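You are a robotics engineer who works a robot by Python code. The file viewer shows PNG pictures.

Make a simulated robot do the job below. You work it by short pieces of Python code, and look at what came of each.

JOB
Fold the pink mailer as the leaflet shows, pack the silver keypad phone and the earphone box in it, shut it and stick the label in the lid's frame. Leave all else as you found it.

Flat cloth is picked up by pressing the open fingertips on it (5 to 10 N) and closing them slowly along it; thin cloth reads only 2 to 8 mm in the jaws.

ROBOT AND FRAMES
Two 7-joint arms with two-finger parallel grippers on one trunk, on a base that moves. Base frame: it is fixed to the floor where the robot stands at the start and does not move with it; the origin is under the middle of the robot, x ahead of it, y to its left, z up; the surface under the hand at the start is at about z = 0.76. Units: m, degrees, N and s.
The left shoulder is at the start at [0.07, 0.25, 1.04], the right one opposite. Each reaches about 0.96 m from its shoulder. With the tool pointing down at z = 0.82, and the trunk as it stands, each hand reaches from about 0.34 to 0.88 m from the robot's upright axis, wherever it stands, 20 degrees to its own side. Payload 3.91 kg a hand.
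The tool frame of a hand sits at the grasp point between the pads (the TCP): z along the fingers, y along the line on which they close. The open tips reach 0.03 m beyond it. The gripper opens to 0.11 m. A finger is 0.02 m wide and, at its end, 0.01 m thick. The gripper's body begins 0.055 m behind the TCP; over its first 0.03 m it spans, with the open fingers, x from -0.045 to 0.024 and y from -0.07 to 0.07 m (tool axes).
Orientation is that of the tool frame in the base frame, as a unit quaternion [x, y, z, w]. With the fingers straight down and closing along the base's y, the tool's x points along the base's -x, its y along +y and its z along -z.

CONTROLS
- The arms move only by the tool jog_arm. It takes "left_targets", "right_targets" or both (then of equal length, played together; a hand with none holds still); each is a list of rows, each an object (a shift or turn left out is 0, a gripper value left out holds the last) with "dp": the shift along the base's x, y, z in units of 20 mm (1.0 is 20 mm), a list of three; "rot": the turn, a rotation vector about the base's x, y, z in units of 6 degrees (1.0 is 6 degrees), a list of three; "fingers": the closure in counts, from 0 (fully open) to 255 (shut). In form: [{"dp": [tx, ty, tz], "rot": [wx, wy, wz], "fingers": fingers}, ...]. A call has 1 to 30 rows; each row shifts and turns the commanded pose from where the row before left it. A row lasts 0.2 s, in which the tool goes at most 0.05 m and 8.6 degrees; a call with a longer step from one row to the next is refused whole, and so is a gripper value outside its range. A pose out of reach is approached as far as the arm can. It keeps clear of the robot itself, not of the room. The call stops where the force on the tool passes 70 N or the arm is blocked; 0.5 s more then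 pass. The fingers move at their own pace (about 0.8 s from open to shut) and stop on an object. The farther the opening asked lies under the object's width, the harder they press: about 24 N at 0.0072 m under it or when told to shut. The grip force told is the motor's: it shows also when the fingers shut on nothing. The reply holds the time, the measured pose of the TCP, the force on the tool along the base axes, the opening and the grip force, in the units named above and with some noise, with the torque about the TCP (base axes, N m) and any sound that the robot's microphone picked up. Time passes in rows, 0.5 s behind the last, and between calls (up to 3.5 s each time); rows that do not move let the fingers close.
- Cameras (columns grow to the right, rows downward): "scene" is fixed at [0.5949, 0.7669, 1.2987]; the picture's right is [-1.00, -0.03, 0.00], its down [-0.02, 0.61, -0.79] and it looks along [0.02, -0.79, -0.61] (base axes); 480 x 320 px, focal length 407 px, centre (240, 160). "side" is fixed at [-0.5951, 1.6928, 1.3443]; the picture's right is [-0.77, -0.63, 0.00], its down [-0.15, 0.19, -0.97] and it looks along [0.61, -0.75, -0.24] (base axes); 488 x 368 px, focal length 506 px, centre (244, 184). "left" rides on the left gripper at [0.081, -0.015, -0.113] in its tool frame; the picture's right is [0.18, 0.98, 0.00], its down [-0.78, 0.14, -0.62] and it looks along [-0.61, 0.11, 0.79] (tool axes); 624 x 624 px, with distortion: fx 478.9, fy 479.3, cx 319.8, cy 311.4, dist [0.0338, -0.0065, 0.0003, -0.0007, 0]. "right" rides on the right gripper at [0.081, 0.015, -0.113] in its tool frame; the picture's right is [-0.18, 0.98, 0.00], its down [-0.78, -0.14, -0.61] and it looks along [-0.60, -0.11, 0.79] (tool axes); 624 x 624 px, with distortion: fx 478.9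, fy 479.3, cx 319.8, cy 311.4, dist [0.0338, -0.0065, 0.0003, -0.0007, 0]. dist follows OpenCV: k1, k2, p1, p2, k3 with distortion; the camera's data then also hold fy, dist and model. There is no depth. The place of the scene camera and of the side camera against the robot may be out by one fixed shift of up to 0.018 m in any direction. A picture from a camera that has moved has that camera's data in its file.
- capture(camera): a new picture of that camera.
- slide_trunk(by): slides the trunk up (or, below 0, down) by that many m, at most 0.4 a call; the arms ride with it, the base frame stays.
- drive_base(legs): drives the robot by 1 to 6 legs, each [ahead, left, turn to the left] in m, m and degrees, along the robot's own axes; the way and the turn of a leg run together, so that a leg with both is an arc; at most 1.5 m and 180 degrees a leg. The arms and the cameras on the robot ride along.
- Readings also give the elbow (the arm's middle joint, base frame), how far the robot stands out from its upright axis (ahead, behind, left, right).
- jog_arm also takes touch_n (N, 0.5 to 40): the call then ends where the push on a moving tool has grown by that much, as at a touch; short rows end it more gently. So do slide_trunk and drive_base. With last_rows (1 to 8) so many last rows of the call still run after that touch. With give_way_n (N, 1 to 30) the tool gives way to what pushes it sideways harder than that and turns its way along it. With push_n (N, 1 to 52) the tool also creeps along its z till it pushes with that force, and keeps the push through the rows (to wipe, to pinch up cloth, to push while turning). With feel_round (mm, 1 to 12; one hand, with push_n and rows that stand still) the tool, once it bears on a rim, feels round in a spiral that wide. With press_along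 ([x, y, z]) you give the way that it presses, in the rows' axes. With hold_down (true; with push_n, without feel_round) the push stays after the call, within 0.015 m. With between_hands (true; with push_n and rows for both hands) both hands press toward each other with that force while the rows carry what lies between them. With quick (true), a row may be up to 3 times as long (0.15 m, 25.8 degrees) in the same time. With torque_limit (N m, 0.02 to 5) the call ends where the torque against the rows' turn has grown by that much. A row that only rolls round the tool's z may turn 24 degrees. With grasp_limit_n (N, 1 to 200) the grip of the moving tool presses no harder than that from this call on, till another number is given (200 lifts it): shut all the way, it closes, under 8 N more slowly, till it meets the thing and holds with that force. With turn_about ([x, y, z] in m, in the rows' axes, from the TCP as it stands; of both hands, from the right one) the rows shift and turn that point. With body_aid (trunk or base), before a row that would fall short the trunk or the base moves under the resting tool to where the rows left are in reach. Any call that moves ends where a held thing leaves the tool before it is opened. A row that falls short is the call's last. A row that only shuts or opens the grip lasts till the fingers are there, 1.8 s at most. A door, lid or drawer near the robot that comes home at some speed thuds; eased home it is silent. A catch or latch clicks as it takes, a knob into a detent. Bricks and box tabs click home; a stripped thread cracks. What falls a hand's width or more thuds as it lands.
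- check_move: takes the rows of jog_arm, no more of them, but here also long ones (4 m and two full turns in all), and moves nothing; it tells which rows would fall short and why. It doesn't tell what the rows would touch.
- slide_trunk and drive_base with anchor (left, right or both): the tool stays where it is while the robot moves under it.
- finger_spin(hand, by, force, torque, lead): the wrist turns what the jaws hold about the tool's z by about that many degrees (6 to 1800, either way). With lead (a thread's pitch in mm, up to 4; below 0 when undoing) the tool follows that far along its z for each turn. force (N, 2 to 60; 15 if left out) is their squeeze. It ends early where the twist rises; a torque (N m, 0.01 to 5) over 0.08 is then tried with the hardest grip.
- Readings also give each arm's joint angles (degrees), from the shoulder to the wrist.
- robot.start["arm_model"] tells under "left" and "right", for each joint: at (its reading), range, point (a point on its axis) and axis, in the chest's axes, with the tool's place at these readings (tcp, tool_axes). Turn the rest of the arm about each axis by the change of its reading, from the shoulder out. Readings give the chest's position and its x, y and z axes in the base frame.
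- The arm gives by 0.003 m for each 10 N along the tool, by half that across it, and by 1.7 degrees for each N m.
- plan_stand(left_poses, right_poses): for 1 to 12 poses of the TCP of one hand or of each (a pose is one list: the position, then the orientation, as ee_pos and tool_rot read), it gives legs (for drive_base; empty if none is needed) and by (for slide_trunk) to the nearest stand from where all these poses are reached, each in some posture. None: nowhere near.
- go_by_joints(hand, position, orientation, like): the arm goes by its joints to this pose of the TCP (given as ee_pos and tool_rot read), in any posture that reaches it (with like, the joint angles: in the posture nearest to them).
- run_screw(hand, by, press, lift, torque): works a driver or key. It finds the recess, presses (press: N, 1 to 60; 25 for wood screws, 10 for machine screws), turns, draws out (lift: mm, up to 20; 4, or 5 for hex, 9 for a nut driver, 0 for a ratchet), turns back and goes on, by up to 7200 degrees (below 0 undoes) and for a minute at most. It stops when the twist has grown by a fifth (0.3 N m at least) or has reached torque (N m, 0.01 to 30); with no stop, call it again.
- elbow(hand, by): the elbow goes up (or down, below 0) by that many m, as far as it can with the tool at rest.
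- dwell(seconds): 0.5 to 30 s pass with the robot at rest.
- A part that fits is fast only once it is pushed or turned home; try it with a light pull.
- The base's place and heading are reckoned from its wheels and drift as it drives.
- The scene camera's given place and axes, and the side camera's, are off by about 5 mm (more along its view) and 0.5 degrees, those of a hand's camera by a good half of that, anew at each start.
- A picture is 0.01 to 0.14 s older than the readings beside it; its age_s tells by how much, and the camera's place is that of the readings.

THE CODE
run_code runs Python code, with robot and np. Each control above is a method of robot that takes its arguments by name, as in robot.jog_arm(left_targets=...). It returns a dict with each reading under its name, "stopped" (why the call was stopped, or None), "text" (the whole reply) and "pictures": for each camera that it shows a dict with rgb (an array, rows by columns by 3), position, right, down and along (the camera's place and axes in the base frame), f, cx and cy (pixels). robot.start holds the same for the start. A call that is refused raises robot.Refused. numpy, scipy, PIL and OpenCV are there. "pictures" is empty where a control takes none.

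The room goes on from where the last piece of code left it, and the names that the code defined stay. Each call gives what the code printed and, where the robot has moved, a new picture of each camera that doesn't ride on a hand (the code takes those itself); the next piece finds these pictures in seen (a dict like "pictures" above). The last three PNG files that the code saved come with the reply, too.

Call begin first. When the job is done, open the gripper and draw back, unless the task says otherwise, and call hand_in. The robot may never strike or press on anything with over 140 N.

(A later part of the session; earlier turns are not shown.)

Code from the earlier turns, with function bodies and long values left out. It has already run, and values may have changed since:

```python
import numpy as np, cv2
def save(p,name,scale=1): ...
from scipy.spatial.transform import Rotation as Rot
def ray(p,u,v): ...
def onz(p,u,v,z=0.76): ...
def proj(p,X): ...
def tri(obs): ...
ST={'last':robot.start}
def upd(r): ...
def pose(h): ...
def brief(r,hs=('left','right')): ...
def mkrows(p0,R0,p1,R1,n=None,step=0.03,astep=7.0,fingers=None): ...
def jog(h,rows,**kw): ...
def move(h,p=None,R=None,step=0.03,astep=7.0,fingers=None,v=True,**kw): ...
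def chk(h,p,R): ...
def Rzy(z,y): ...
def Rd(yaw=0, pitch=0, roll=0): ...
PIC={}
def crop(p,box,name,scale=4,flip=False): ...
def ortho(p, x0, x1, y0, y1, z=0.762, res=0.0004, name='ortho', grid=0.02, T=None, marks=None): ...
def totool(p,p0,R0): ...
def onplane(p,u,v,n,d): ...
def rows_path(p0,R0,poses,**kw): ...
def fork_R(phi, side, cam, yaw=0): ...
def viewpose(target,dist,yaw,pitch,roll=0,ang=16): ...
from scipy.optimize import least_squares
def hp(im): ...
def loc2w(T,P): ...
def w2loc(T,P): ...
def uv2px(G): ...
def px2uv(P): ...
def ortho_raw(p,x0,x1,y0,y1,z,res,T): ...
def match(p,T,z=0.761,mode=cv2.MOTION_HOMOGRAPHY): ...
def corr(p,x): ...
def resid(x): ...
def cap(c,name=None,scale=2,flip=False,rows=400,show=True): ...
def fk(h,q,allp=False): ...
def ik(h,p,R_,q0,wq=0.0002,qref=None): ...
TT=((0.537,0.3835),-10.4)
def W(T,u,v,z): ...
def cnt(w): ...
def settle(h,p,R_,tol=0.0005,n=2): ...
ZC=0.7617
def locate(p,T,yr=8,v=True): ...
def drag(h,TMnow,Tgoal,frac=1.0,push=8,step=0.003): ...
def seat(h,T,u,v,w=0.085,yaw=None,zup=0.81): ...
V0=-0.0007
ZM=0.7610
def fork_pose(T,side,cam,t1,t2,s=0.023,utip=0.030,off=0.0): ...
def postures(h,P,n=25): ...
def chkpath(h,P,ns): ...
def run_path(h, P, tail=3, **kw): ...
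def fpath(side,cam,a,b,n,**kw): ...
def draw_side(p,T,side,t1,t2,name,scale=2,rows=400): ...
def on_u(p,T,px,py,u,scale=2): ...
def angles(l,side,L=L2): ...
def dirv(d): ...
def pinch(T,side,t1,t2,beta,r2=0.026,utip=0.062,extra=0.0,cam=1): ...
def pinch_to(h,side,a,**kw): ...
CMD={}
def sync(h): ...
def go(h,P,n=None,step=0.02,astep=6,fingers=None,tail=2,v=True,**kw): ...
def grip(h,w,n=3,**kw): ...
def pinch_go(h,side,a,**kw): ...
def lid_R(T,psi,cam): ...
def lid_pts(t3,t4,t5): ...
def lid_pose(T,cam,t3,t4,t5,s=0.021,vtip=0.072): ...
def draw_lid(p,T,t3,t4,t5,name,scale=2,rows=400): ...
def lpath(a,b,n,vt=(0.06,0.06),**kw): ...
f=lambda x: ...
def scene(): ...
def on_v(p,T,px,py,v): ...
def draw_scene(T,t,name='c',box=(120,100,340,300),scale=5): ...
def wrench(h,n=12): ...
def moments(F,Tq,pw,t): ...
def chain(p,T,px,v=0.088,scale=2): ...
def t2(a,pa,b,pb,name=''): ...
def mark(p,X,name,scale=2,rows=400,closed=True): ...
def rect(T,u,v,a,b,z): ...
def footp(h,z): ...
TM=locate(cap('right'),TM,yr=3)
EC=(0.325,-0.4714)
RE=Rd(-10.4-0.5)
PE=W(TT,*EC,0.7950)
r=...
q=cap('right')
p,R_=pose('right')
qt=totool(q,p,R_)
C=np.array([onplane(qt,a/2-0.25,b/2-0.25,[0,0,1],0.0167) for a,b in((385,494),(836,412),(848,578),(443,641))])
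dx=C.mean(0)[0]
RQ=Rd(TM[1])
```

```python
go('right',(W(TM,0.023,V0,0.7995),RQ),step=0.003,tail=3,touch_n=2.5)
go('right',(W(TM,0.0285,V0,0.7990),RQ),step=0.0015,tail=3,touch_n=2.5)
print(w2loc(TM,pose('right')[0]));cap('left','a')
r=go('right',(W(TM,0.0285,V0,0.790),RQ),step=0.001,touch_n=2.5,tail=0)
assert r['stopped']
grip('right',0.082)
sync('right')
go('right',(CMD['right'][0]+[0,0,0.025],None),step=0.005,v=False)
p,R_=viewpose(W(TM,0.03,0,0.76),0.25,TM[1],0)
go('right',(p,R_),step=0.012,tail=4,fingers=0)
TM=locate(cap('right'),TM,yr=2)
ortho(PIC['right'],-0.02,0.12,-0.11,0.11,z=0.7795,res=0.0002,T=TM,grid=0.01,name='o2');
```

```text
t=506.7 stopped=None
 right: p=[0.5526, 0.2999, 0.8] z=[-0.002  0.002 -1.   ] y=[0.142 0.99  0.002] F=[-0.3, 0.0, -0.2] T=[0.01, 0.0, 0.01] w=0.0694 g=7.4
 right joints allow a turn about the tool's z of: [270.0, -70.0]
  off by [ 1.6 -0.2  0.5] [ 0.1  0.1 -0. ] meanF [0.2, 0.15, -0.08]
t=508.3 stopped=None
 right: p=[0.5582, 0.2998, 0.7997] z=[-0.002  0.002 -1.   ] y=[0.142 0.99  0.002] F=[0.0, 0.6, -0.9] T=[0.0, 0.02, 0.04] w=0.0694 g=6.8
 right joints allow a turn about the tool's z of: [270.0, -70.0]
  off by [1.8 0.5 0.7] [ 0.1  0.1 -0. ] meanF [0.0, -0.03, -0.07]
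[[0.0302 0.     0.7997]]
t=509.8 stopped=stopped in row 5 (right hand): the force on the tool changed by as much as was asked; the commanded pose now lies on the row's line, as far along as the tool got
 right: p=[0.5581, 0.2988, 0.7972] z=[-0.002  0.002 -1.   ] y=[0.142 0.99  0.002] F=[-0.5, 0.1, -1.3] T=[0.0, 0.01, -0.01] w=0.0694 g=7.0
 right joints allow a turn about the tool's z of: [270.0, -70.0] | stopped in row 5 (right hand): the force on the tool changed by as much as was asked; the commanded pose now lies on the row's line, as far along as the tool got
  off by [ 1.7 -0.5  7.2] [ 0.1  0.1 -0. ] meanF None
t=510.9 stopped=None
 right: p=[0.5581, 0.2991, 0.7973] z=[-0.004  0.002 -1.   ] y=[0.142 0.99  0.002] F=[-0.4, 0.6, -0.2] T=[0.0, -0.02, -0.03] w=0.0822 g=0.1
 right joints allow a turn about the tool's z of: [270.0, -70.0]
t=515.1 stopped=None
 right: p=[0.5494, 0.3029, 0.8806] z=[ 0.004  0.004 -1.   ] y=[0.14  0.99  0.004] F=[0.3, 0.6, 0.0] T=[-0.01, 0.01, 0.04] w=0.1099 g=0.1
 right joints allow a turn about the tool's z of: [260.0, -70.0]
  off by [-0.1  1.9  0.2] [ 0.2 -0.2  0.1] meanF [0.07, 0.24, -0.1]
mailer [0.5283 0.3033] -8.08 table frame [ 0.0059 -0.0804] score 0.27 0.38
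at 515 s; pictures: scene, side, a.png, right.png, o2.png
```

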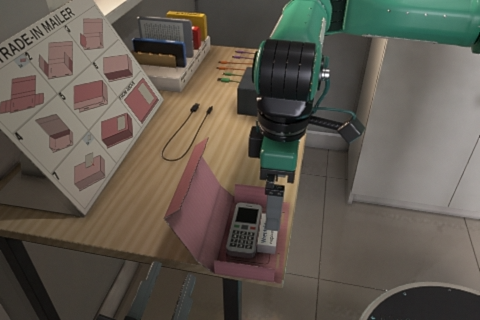

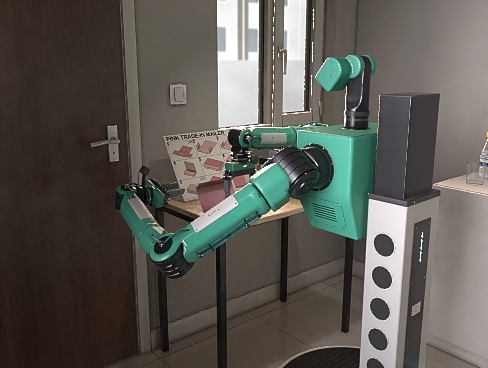

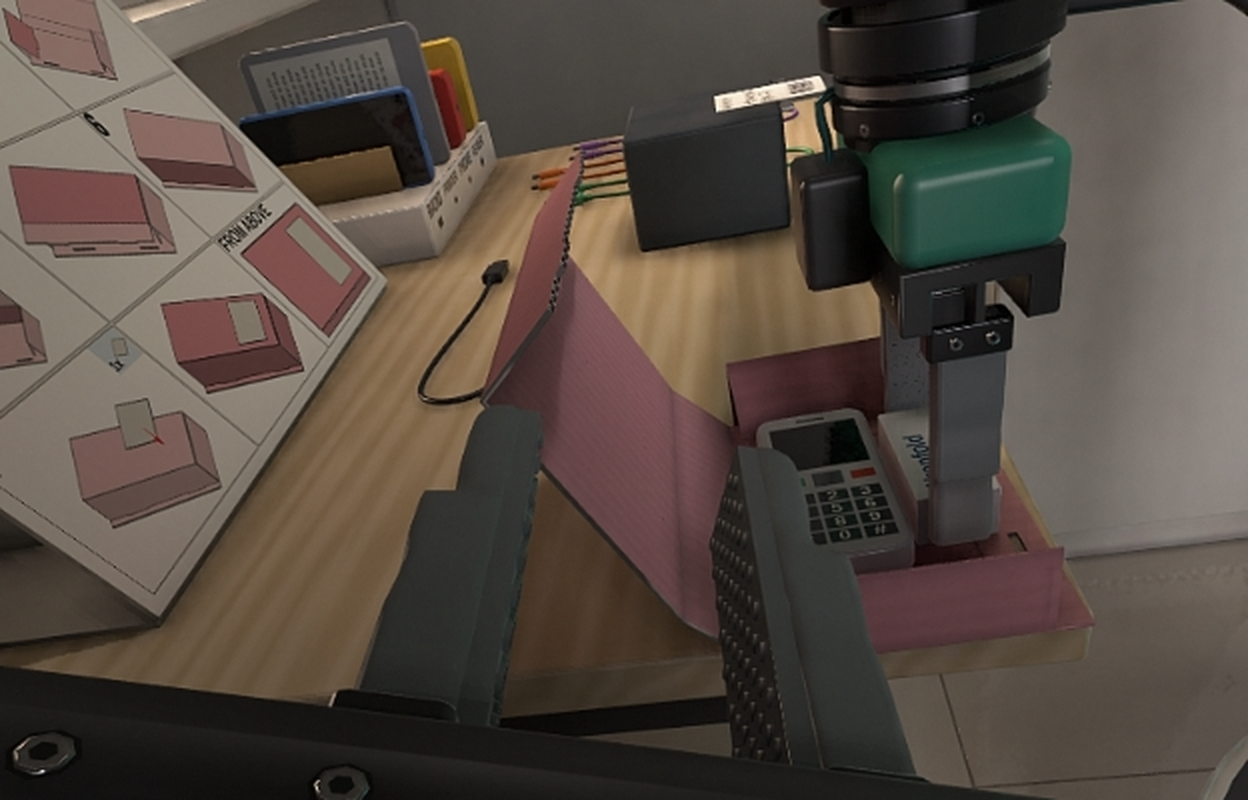

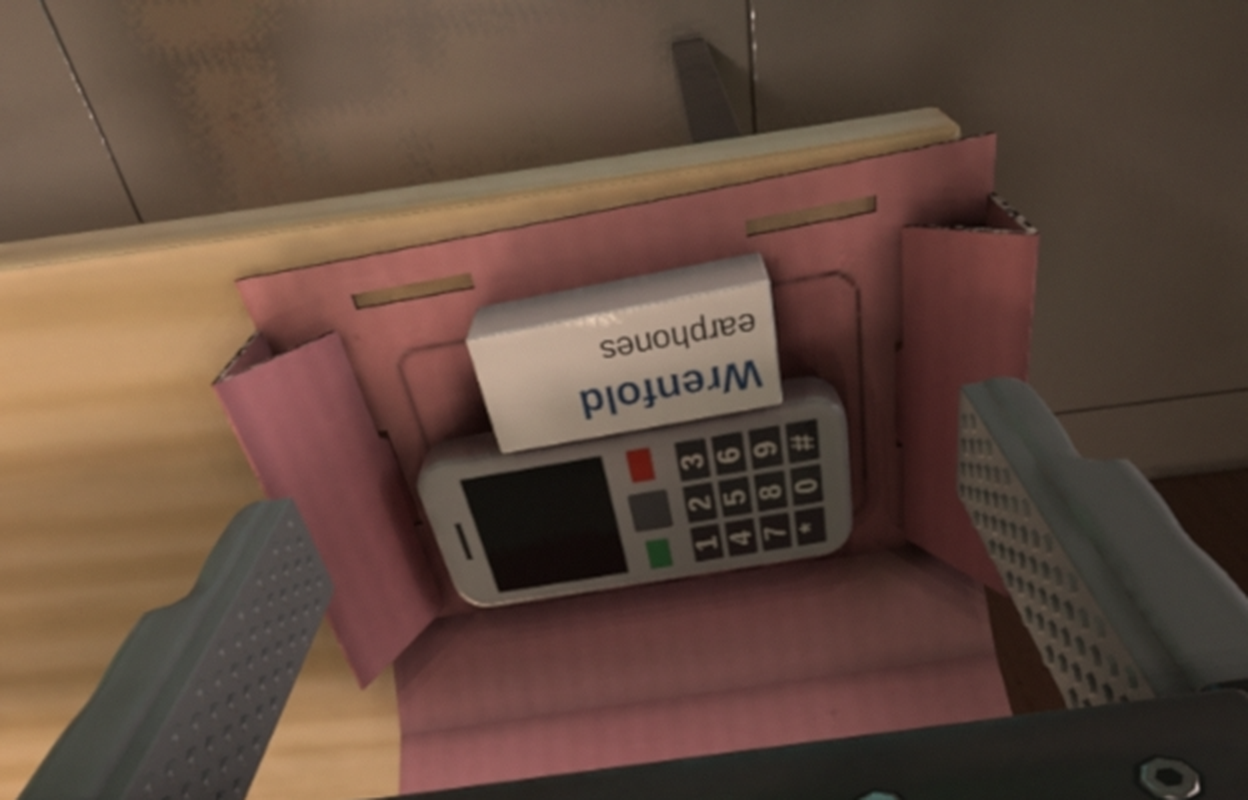

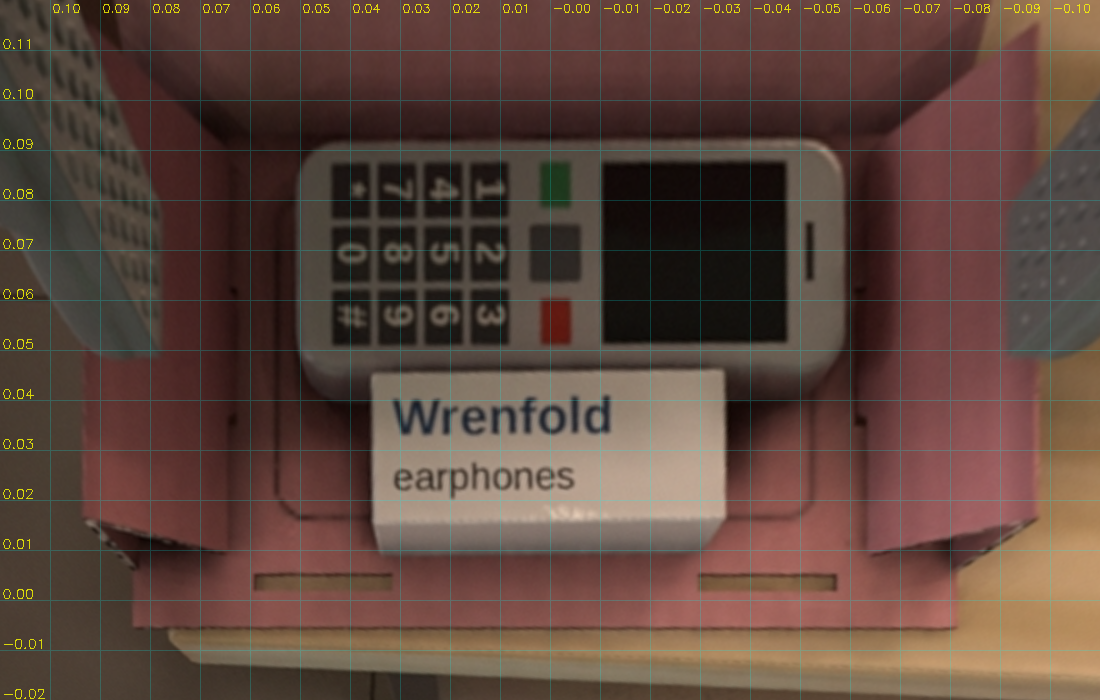

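```python
RH=Rd(TM[1],45)
chkpath('right',[(W(TM,0.0,V0,0.86),RH),(W(TM,0.0129,V0,0.79),RH)],[8,4])
go('right',(W(TM,0.005,V0,0.85),RH),fingers=cnt(0.088),v=False);sync('right')
go('right',(W(TM,0.0125,V0,0.80),RH),step=0.006,tail=4,touch_n=3)
cap('right','a');print(w2loc(TM,pose('right')[0]))
r=go('right',(W(TM,0.0125,V0,0.784),RH),step=0.001,touch_n=3,tail=0)
assert r['stopped']
r=jog('right',[{}]*14,push_n=18,hold_down=True,press_along=[0,0,-1]);brief(r,['right']);print(w2loc(TM,pose('right')[0]))
cap('right');draw_lid(cap('left'),TM,45.5,18.5,75,'left')
```

```text
12 every row is in reach
t=520.6 stopped=None
 right: p=[0.5406, 0.301, 0.7983] z=[ 0.702 -0.101 -0.705] y=[ 0.141  0.99  -0.002] F=[0.2, 0.0, -1.1] T=[0.03, 0.01, 0.0] w=0.088 g=0.0
 right joints allow a turn about the tool's z of: [260.0, -140.0]
  off by [ 0.1  0.1 -1.7] [-0.1 -0.2 -0. ] meanF [0.2, -0.12, 0.36]
[[ 0.0125 -0.0006  0.7983]]
t=523.9 stopped=stopped in row 14 (right hand): the force on the tool changed by as much as was asked; the commanded pose now lies on the row's line, as far along as the tool got
 right: p=[0.5411, 0.3002, 0.7915] z=[ 0.702 -0.101 -0.705] y=[ 0.141  0.99  -0.002] F=[0.9, -0.8, 0.9] T=[-0.01, -0.04, 0.01] w=0.0881 g=0.8
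 right joints allow a turn about the tool's z of: [260.0, -140.0] | stopped in row 14 (right hand): the force on the tool changed by as much as was asked; the commanded pose now lies on the row's line, as far along as the tool got
  off by [ 0.6 -0.7  7.5] [-0.1 -0.2 -0. ] meanF None
t=526.9 stopped=None
 right: p=[0.5422, 0.3002, 0.79] z=[ 0.711 -0.102 -0.696] y=[ 0.141  0.99  -0.001] F=[-0.4, -0.2, 17.0] T=[-0.07, -0.25, 0.01] w=0.088 g=0.1
 right joints allow a turn about the tool's z of: [260.0, -140.0]
[[ 0.0142 -0.0011  0.79  ]]
at 527 s; pictures: scene, side, a.png, right.png, left.png
```

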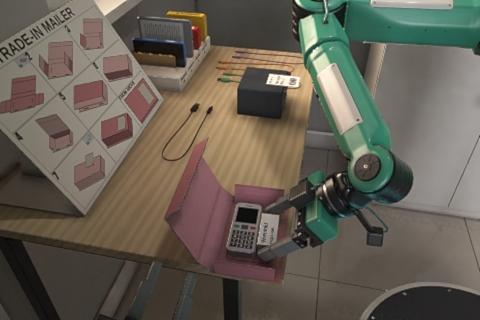

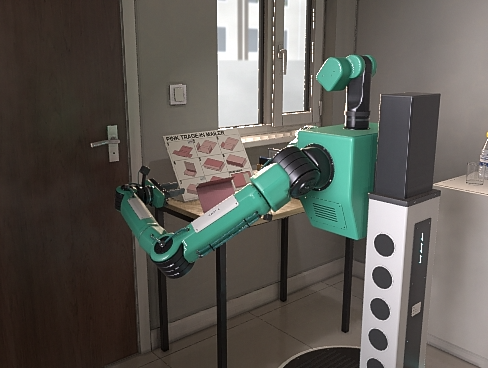

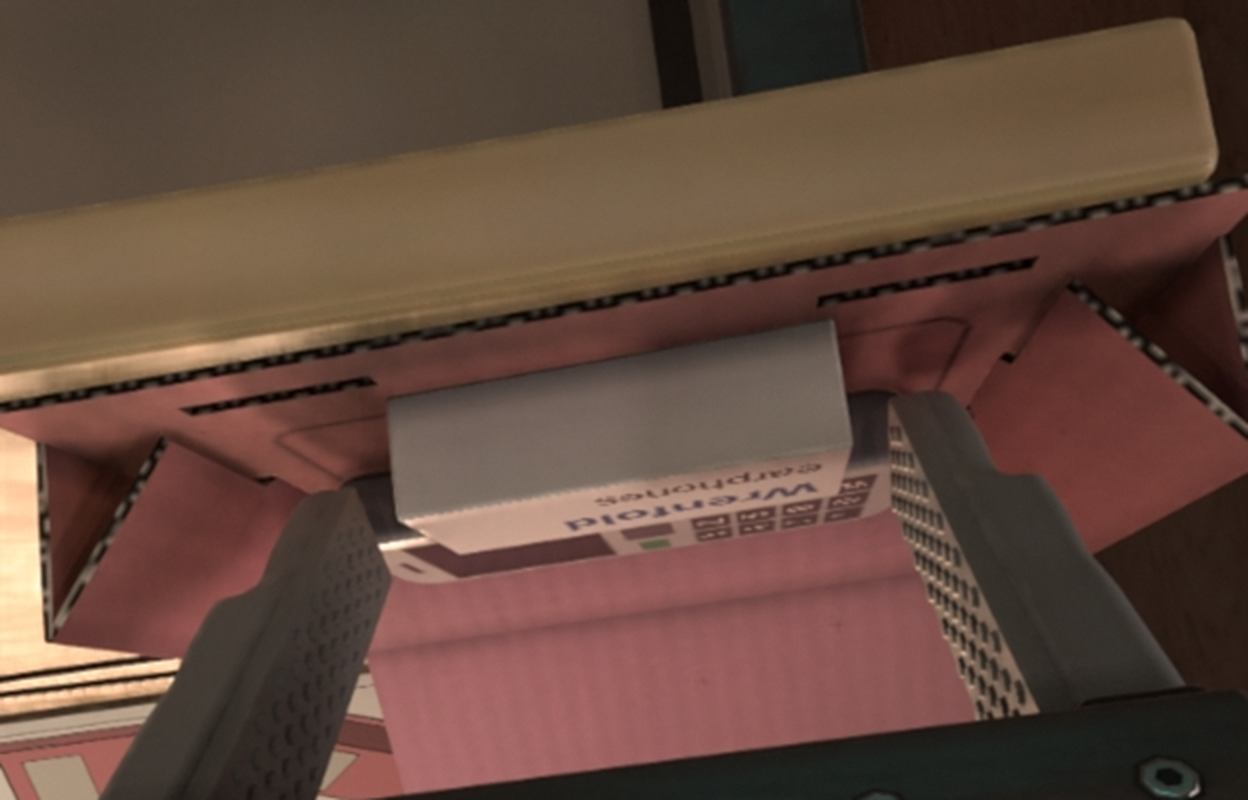

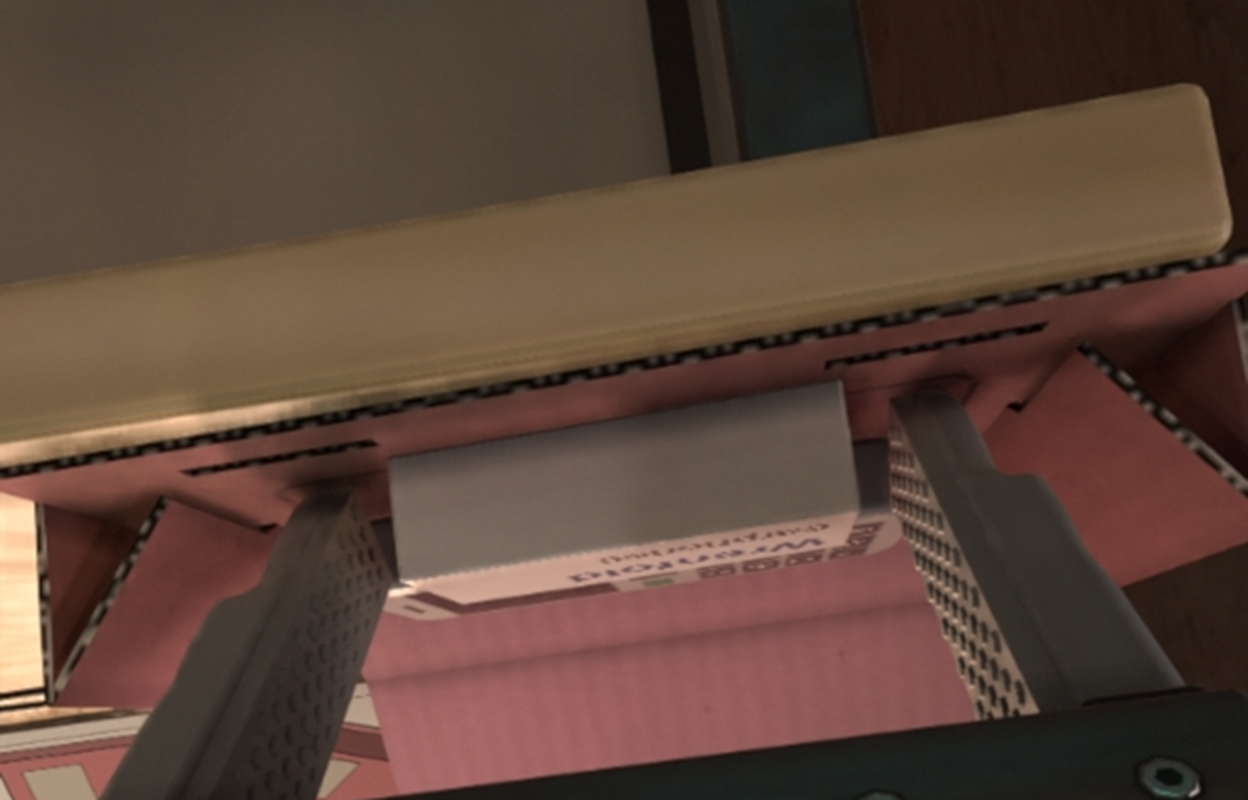

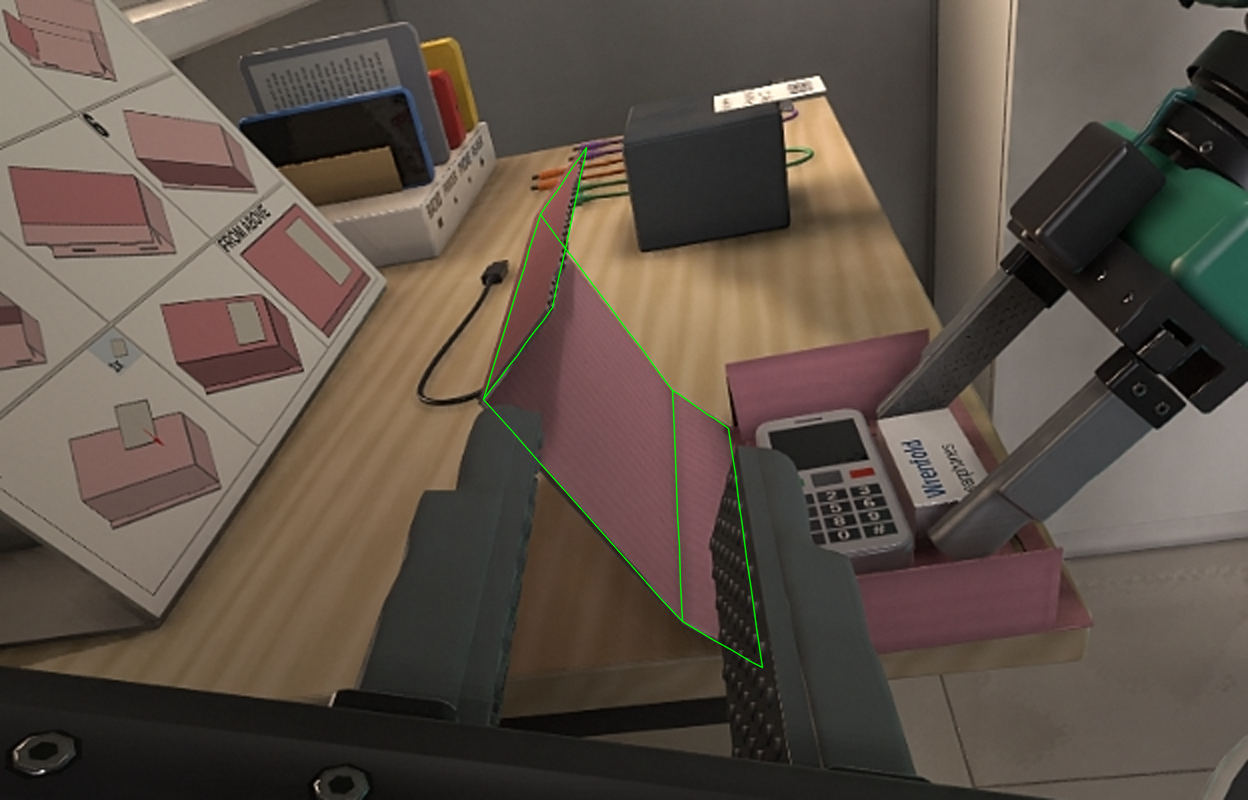

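```python
eu=W(TM,1,0,0)-W(TM,0,0,0);ev=W(TM,0,1,0)-W(TM,0,0,0)
TM=(TM[0]+eu[:2]*0.001,TM[1])
RB=lid_R(TM,90,1)
def backp(uf,ztop,vtip=0.06): return (W(TM,uf+0.009,vtip+0.03,ZM+ztop-0.01),RB)
go('left',backp(0.142,0.06,0.14),fingers=255,v=False,grasp_limit_n=200);sync('left')
go('left',backp(0.142,0.0235,0.10),step=0.008,tail=4)
draw_lid(cap('left'),TM,45.5,18.5,75,'a')
r=go('left',backp(0.140,0.0235,0.06),step=0.004,tail=3,touch_n=3)
draw_lid(cap('left'),TM,45.5,18.5,75,'left')
```

```text
t=531.5 stopped=None
 left: p=[0.6981, 0.4099, 0.7729] z=[-0.135 -0.991  0.001] y=[-0.991  0.135 -0.003] F=[0.0, 0.0, -0.1] T=[0.03, 0.01, -0.02] w=0.0 g=18.6
 left joints allow a turn about the tool's z of: [90.0, -310.0]
  off by [ 1.1 -0.8 -1.6] [-0.1 -0.2  0.3] meanF [0.16, 0.05, -0.05]
t=534.5 stopped=None
 left: p=[0.6881, 0.3718, 0.7725] z=[-0.139 -0.99   0.001] y=[-0.99   0.139 -0.003] F=[0.4, -0.2, 0.3] T=[-0.01, 0.0, 0.01] w=0.0 g=18.5
 left joints allow a turn about the tool's z of: [90.0, -310.0]
  off by [-1.3  0.4 -2. ] [-0.1 -0.2  0.1] meanF [-0.05, 0.03, 0.19]
at 535 s; pictures: scene, side, a.png, left.png
```

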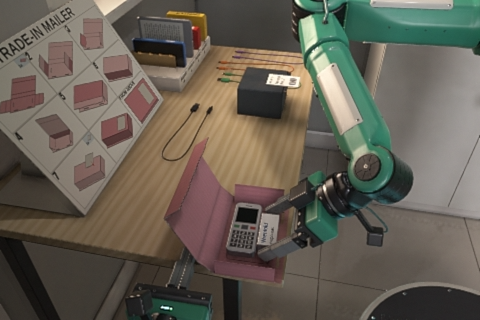

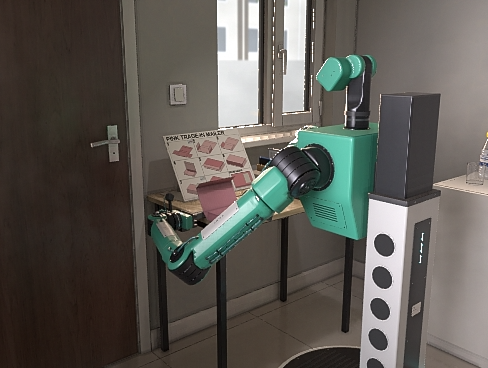

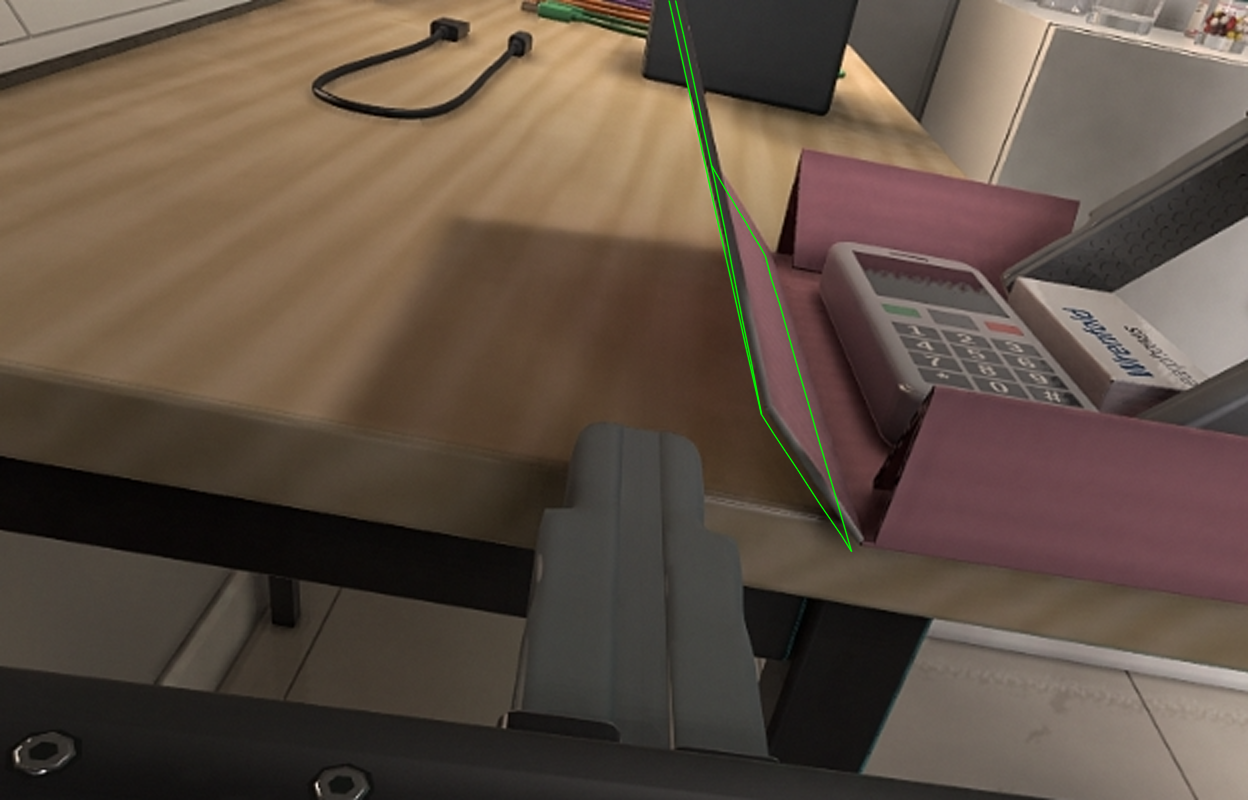

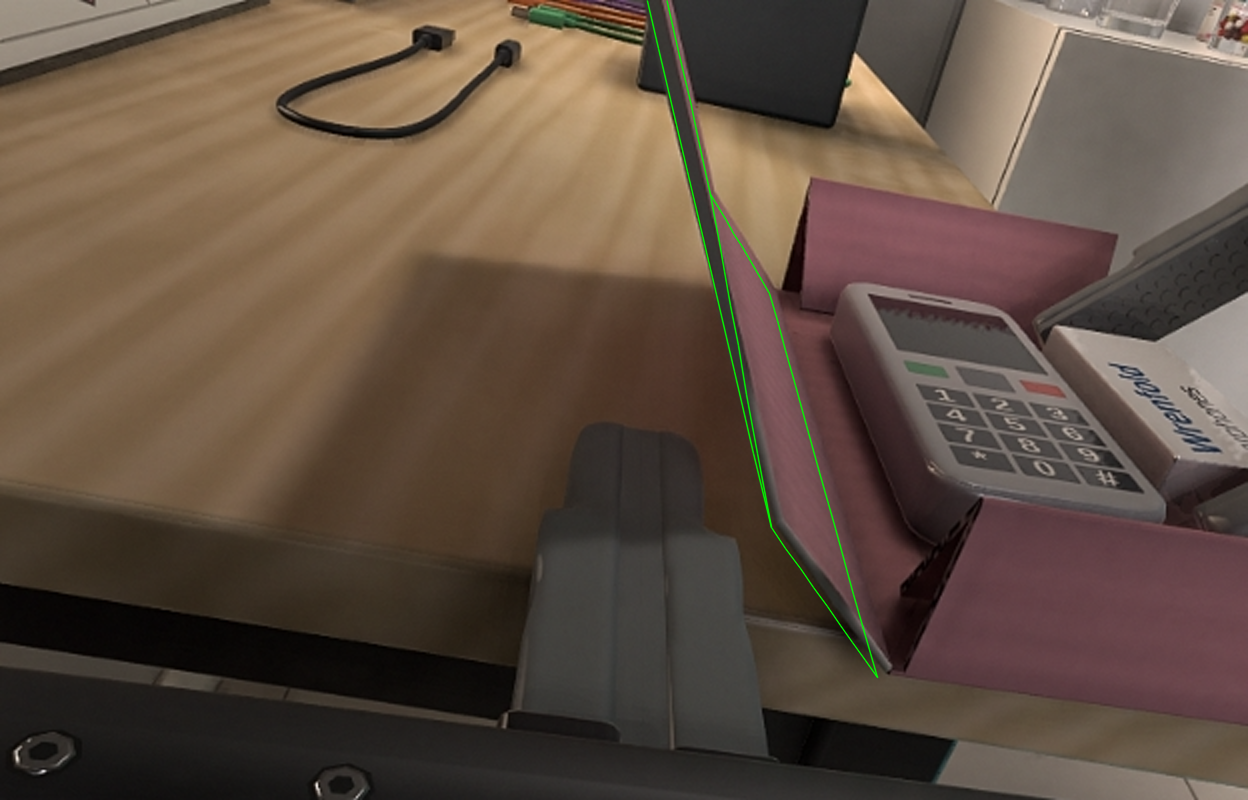

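```python
TM=(TM[0]-eu[:2]*0.001,TM[1])
CMD['left']=(CMD['left'][0]-[0,0,0.002],CMD['left'][1])
r=go('left',[backp(0.129,0.0225),backp(0.1225,0.026),backp(0.115,0.0285),backp(0.1095,0.029)],step=0.0015,tail=4,touch_n=9)
print(w2loc(TM,pose('left')[0]))
draw_lid(cap('left'),TM,85,18.5,75,'left');draw_scene(TM,(85,18.5,75));
```

```text
t=540.3 stopped=None
 left: p=[0.6609, 0.3778, 0.7804] z=[-0.131 -0.991 -0.001] y=[-0.991  0.131  0.003] F=[6.4, 2.0, 2.3] T=[-0.06, 0.09, 0.09] w=0.0 g=18.8
 left joints allow a turn about the tool's z of: [100.0, -320.0]
  off by [2.7 2.  0.4] [0.1 0.2 0.6] meanF [6.65, 1.64, 2.89]
[[0.1209 0.0924 0.7804]]
at 540 s; pictures: scene, side, left.png, c.png
```

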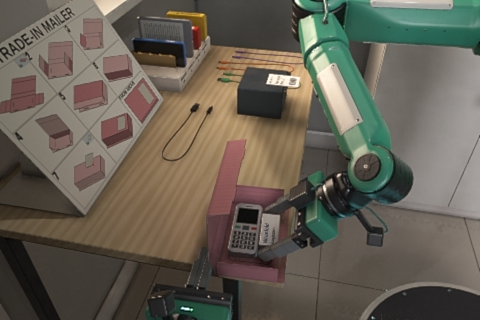

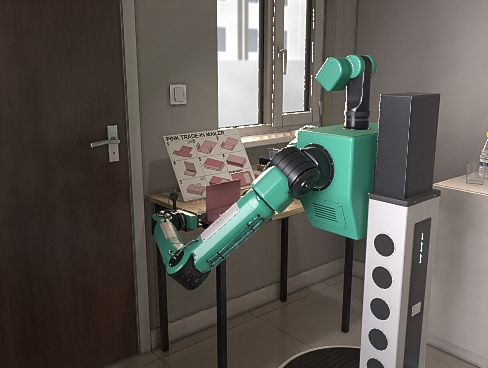

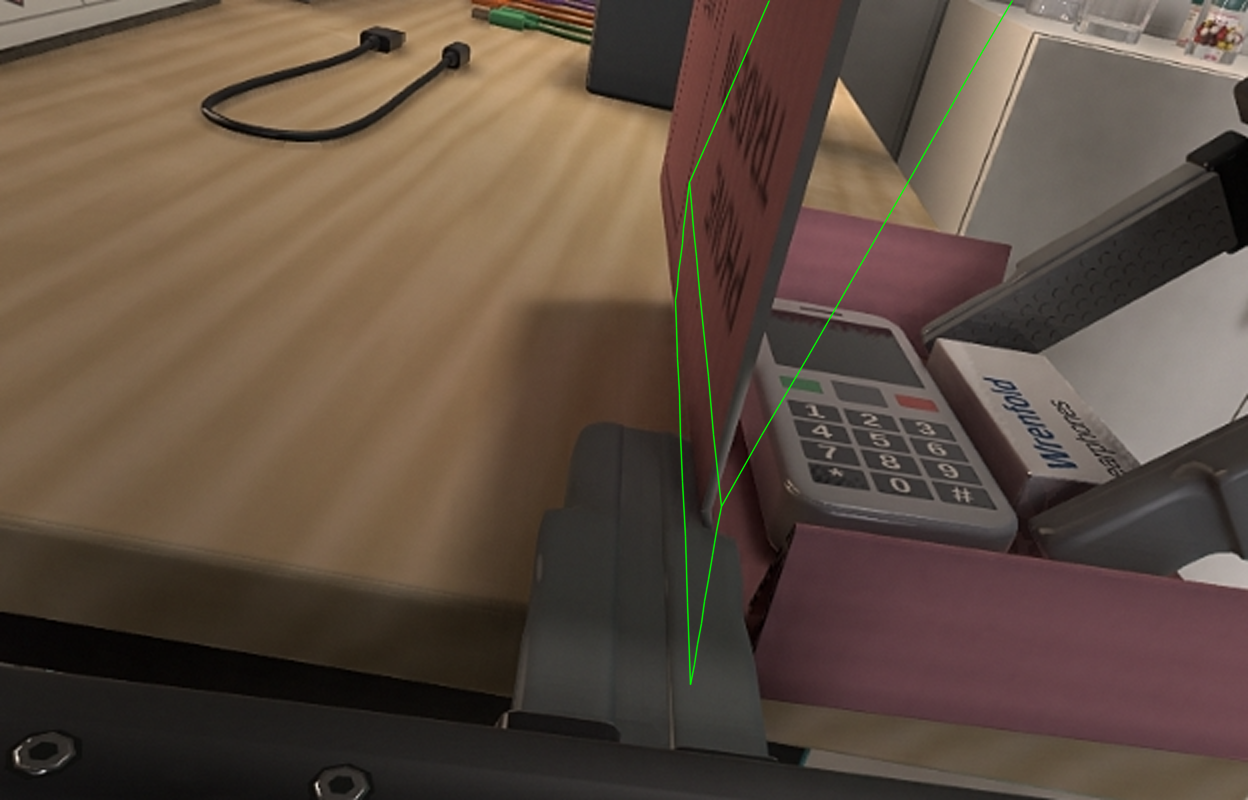

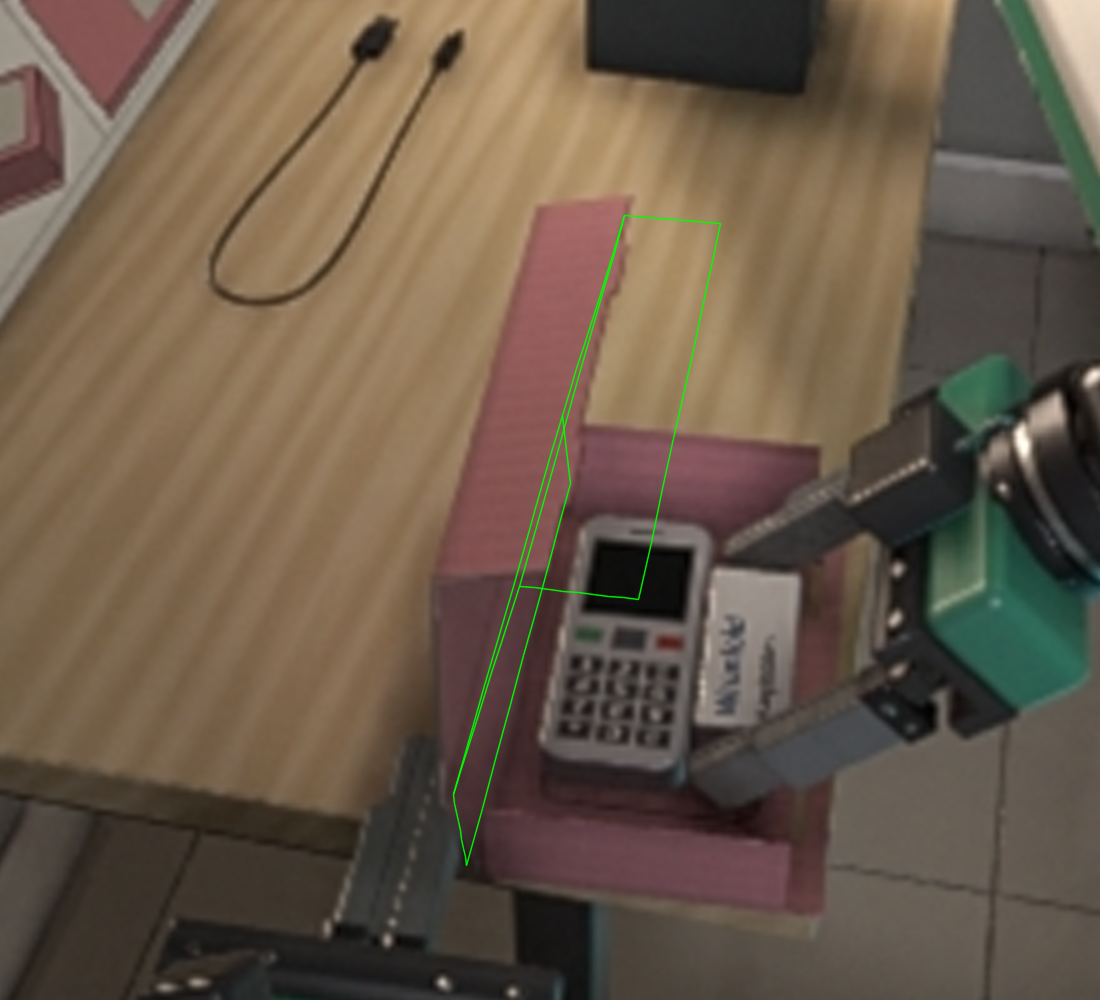

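```python
r=go('left',backp(0.134,0.026),step=0.003,tail=4)
q=cap('left');cap('right');draw_scene(TM,(52,18.5,75));brief(ST['last'],['right'])
```

```text
t=543.0 stopped=None
 left: p=[0.6818, 0.3726, 0.7796] z=[-0.137 -0.991 -0.001] y=[-0.991  0.137  0.001] F=[-0.4, 0.3, 0.2] T=[-0.03, 0.03, 0.0] w=0.0 g=18.3
 left joints allow a turn about the tool's z of: [90.0, -310.0]
  off by [-0.7  0.3  2.6] [0.1 0.1 0.2] meanF [0.13, -0.31, 0.3]
t=543.0 stopped=None
 right: p=[0.542, 0.3004, 0.79] z=[ 0.711 -0.102 -0.696] y=[ 0.141  0.99  -0.001] F=[0.7, -0.5, 17.0] T=[-0.08, -0.23, -0.01] w=0.088 g=0.0
 left joints allow a turn about the tool's z of: [90.0, -310.0]
at 543 s; pictures: scene, side, left.png, right.png, c.png
```

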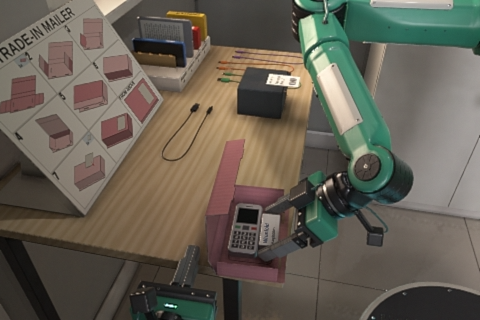

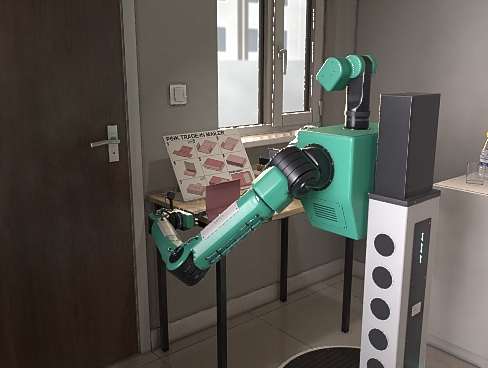

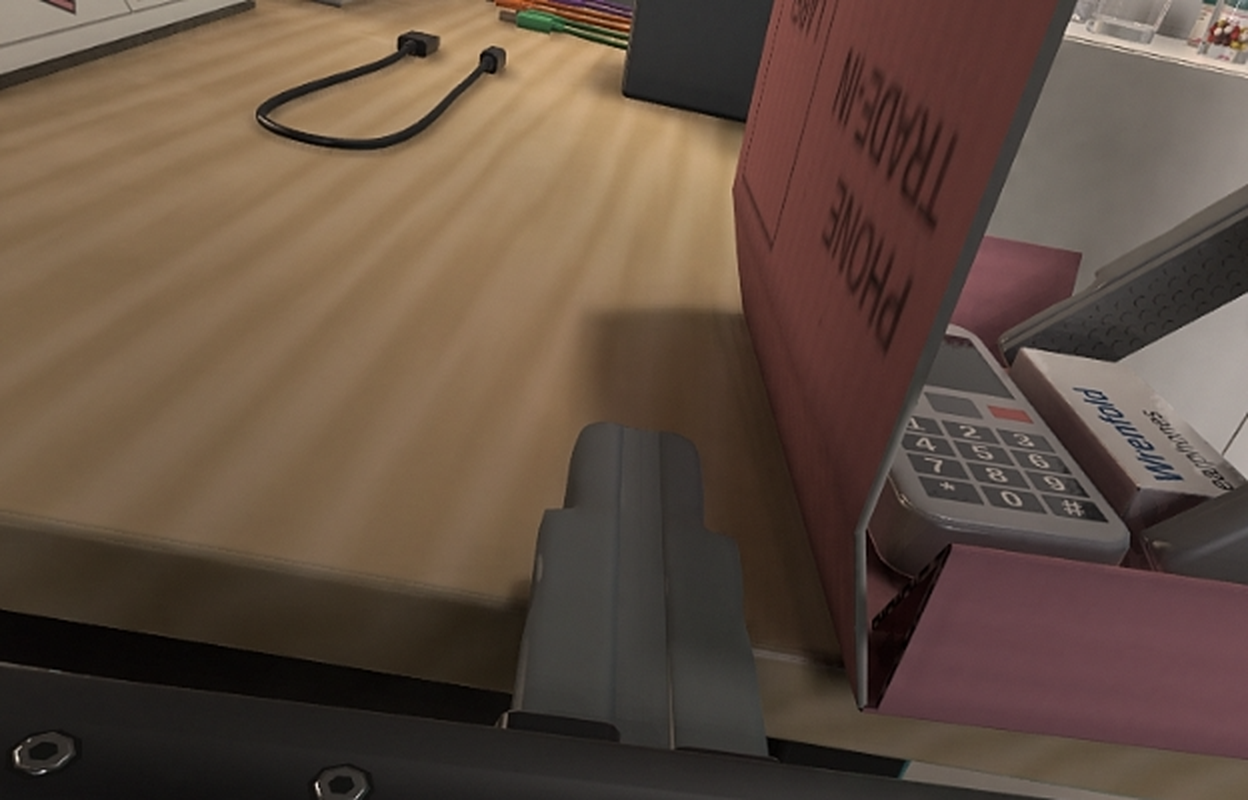

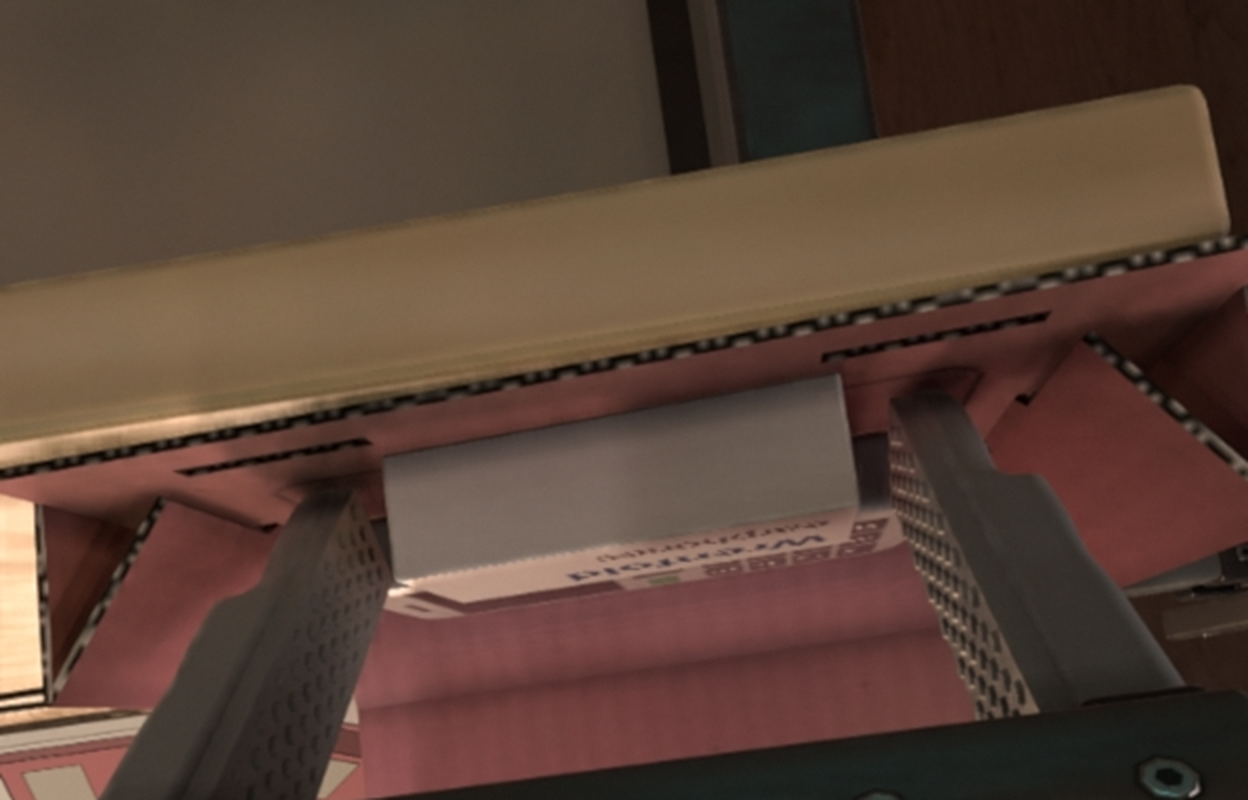

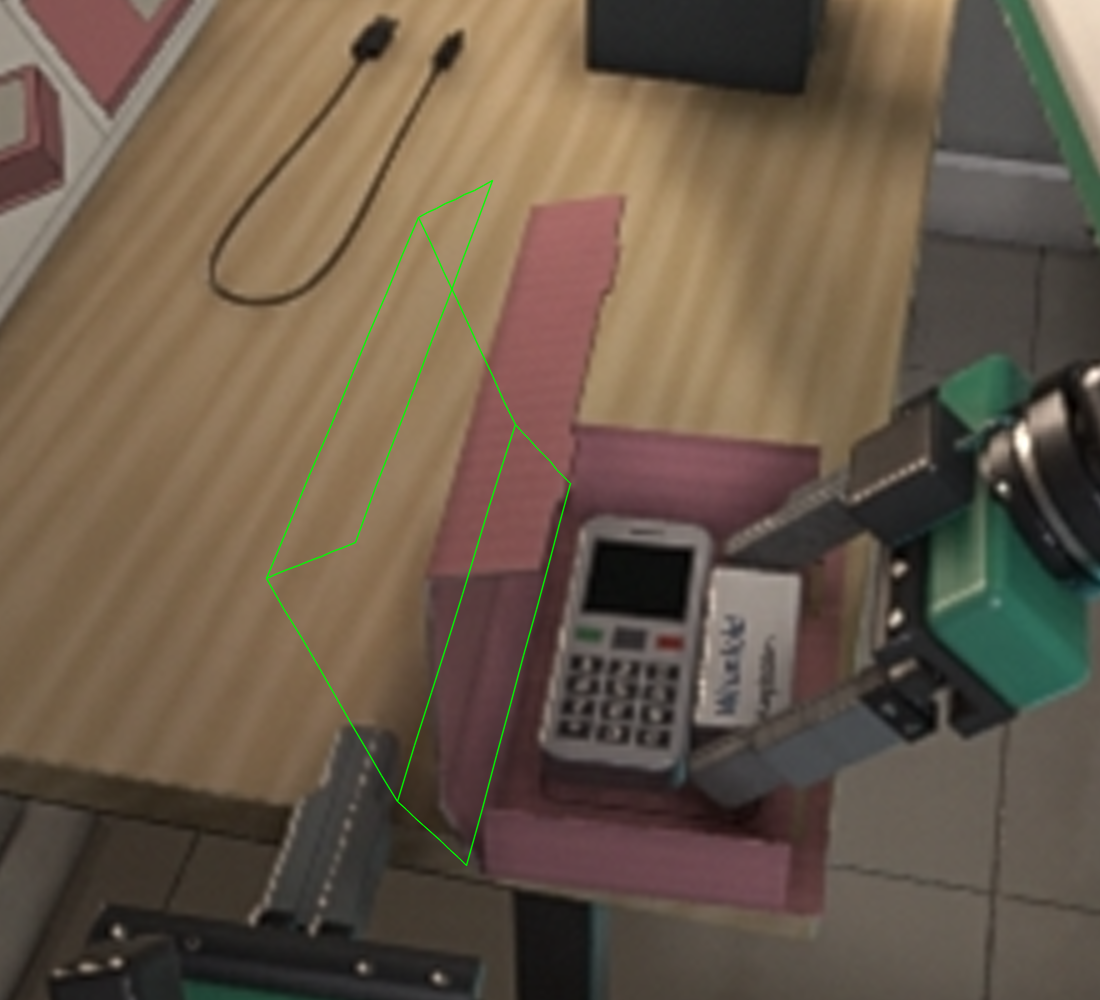

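```python
def fitT(p,obs,T,scale=2,v=True):
    U=np.array([o[1] for o in obs])/scale-0.25;Lc=np.array([o[0] for o in obs])
    f=lambda x:(proj(p,loc2w(((x[0],x[1]),x[2]),Lc))-U).ravel()
    s_=least_squares(f,[T[0][0],T[0][1],T[1]],x_scale=[0.001,0.001,0.3])
    if v: print('fit',s_.x,np.round(f(s_.x),1),'moved',w2loc(T,[s_.x[0],s_.x[1],0])[0,:2],s_.x[2]-T[1])
    return (s_.x[:2],s_.x[2])
q=PIC['left']
for uv in((862,708),(862,533),(950,546),(878,708)): print(on_v(q,TM,uv[0]/2-0.25,uv[1]/2-0.25,0.088))
for uv in((733,190),(743,312)): print(on_v(q,TM,uv[0]/2-0.25,uv[1]/2-0.25,-0.0893))
TMr=fitT(PIC['right'],[((0.011,-0.063,ZC),(178,471)),((0.011,-0.033,ZC),(372,443)),((0.011,0.033,ZC),(824,362)),((0.011,0.0625,ZC),(1047,320)),((0.043,0.067,ZC),(1018,402)),((0.043,-0.068,ZC),(270,528))],TM)
```

```text
[ 0.1    -0.0013]
[0.1109 0.0314]
[0.0978 0.0316]
[ 0.0974 -0.0008]
[0.1176 0.0318]
[ 0.1062 -0.0018]
fit [ 0.5253  0.3029 -7.6235] [ 5.5 -2.8  2.5 -4.5 -1.8 -2.3 -4.8 -0.6 -2.6 -5.2 -1.2 -6.8] moved [-0.0029 -0.0008] 0.45234829618865824
at 543 s; pictures: none, as the robot has not moved
```

```python
TM=(W(TM,-0.0027,-0.001,0)[:2],TM[1]+2.0)
eu=W(TM,1,0,0)-W(TM,0,0,0);ev=W(TM,0,1,0)-W(TM,0,0,0)
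r=jog('right',[{}]*10,push_n=24,hold_down=True,press_along=[0,0,-1]);brief(r,['right'])
sync('left')
RB2=Rot.from_euler('z',-10,degrees=True)*lid_R(TM,90,1);print(w2loc(((0,0),TM[1]),RB2.apply([0,0,1])))
def backp2(uf,ztop,vtip=0.02): return (W(TM,uf+0.0085,vtip,ZM+ztop-0.01)-RB2.apply([0,0,0.03]),RB2)
go('left',[backp2(0.128,0.029,0.06),backp2(0.124,0.029,0.022)],step=0.004,astep=2,tail=3,touch_n=4)
r=go('left',backp2(0.111,0.030,0.022),step=0.001,tail=4,touch_n=10)
q=cap('left');draw_lid(q,TM,82,18.5,75,'left');cap('right');
```

```text
t=545.2 stopped=None
 right: p=[0.542, 0.3006, 0.7898] z=[ 0.715 -0.103 -0.691] y=[0.143 0.99  0.   ] F=[0.5, -1.8, 23.9] T=[-0.12, -0.39, 0.0] w=0.088 g=0.1
 right joints allow a turn about the tool's z of: [260.0, -140.0]
[[-0.1736 -0.9848  0.    ]]
t=549.5 stopped=None
 left: p=[0.6683, 0.3403, 0.7789] z=[-0.279 -0.96   0.001] y=[-0.96   0.279 -0.008] F=[0.0, -0.3, -0.5] T=[0.0, -0.01, 0.02] w=0.0 g=18.8
 left joints allow a turn about the tool's z of: [90.0, -310.0]
  off by [ 0.5  0.9 -1.1] [-0.2 -0.4 -0.1] meanF [-0.31, 0.01, 0.46]
t=553.3 stopped=None
 left: p=[0.6562, 0.3421, 0.7783] z=[-0.273 -0.962  0.002] y=[-0.962  0.273 -0.002] F=[4.3, -0.9, 2.5] T=[-0.01, 0.04, 0.08] w=0.0 g=19.4
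 left joints allow a turn about the tool's z of: [90.0, -310.0]
  off by [ 1.3  1.3 -2.7] [-0.1 -0.1  0.2] meanF [4.14, -1.81, 1.93]
at 553 s; pictures: scene, side, left.png, right.png
```

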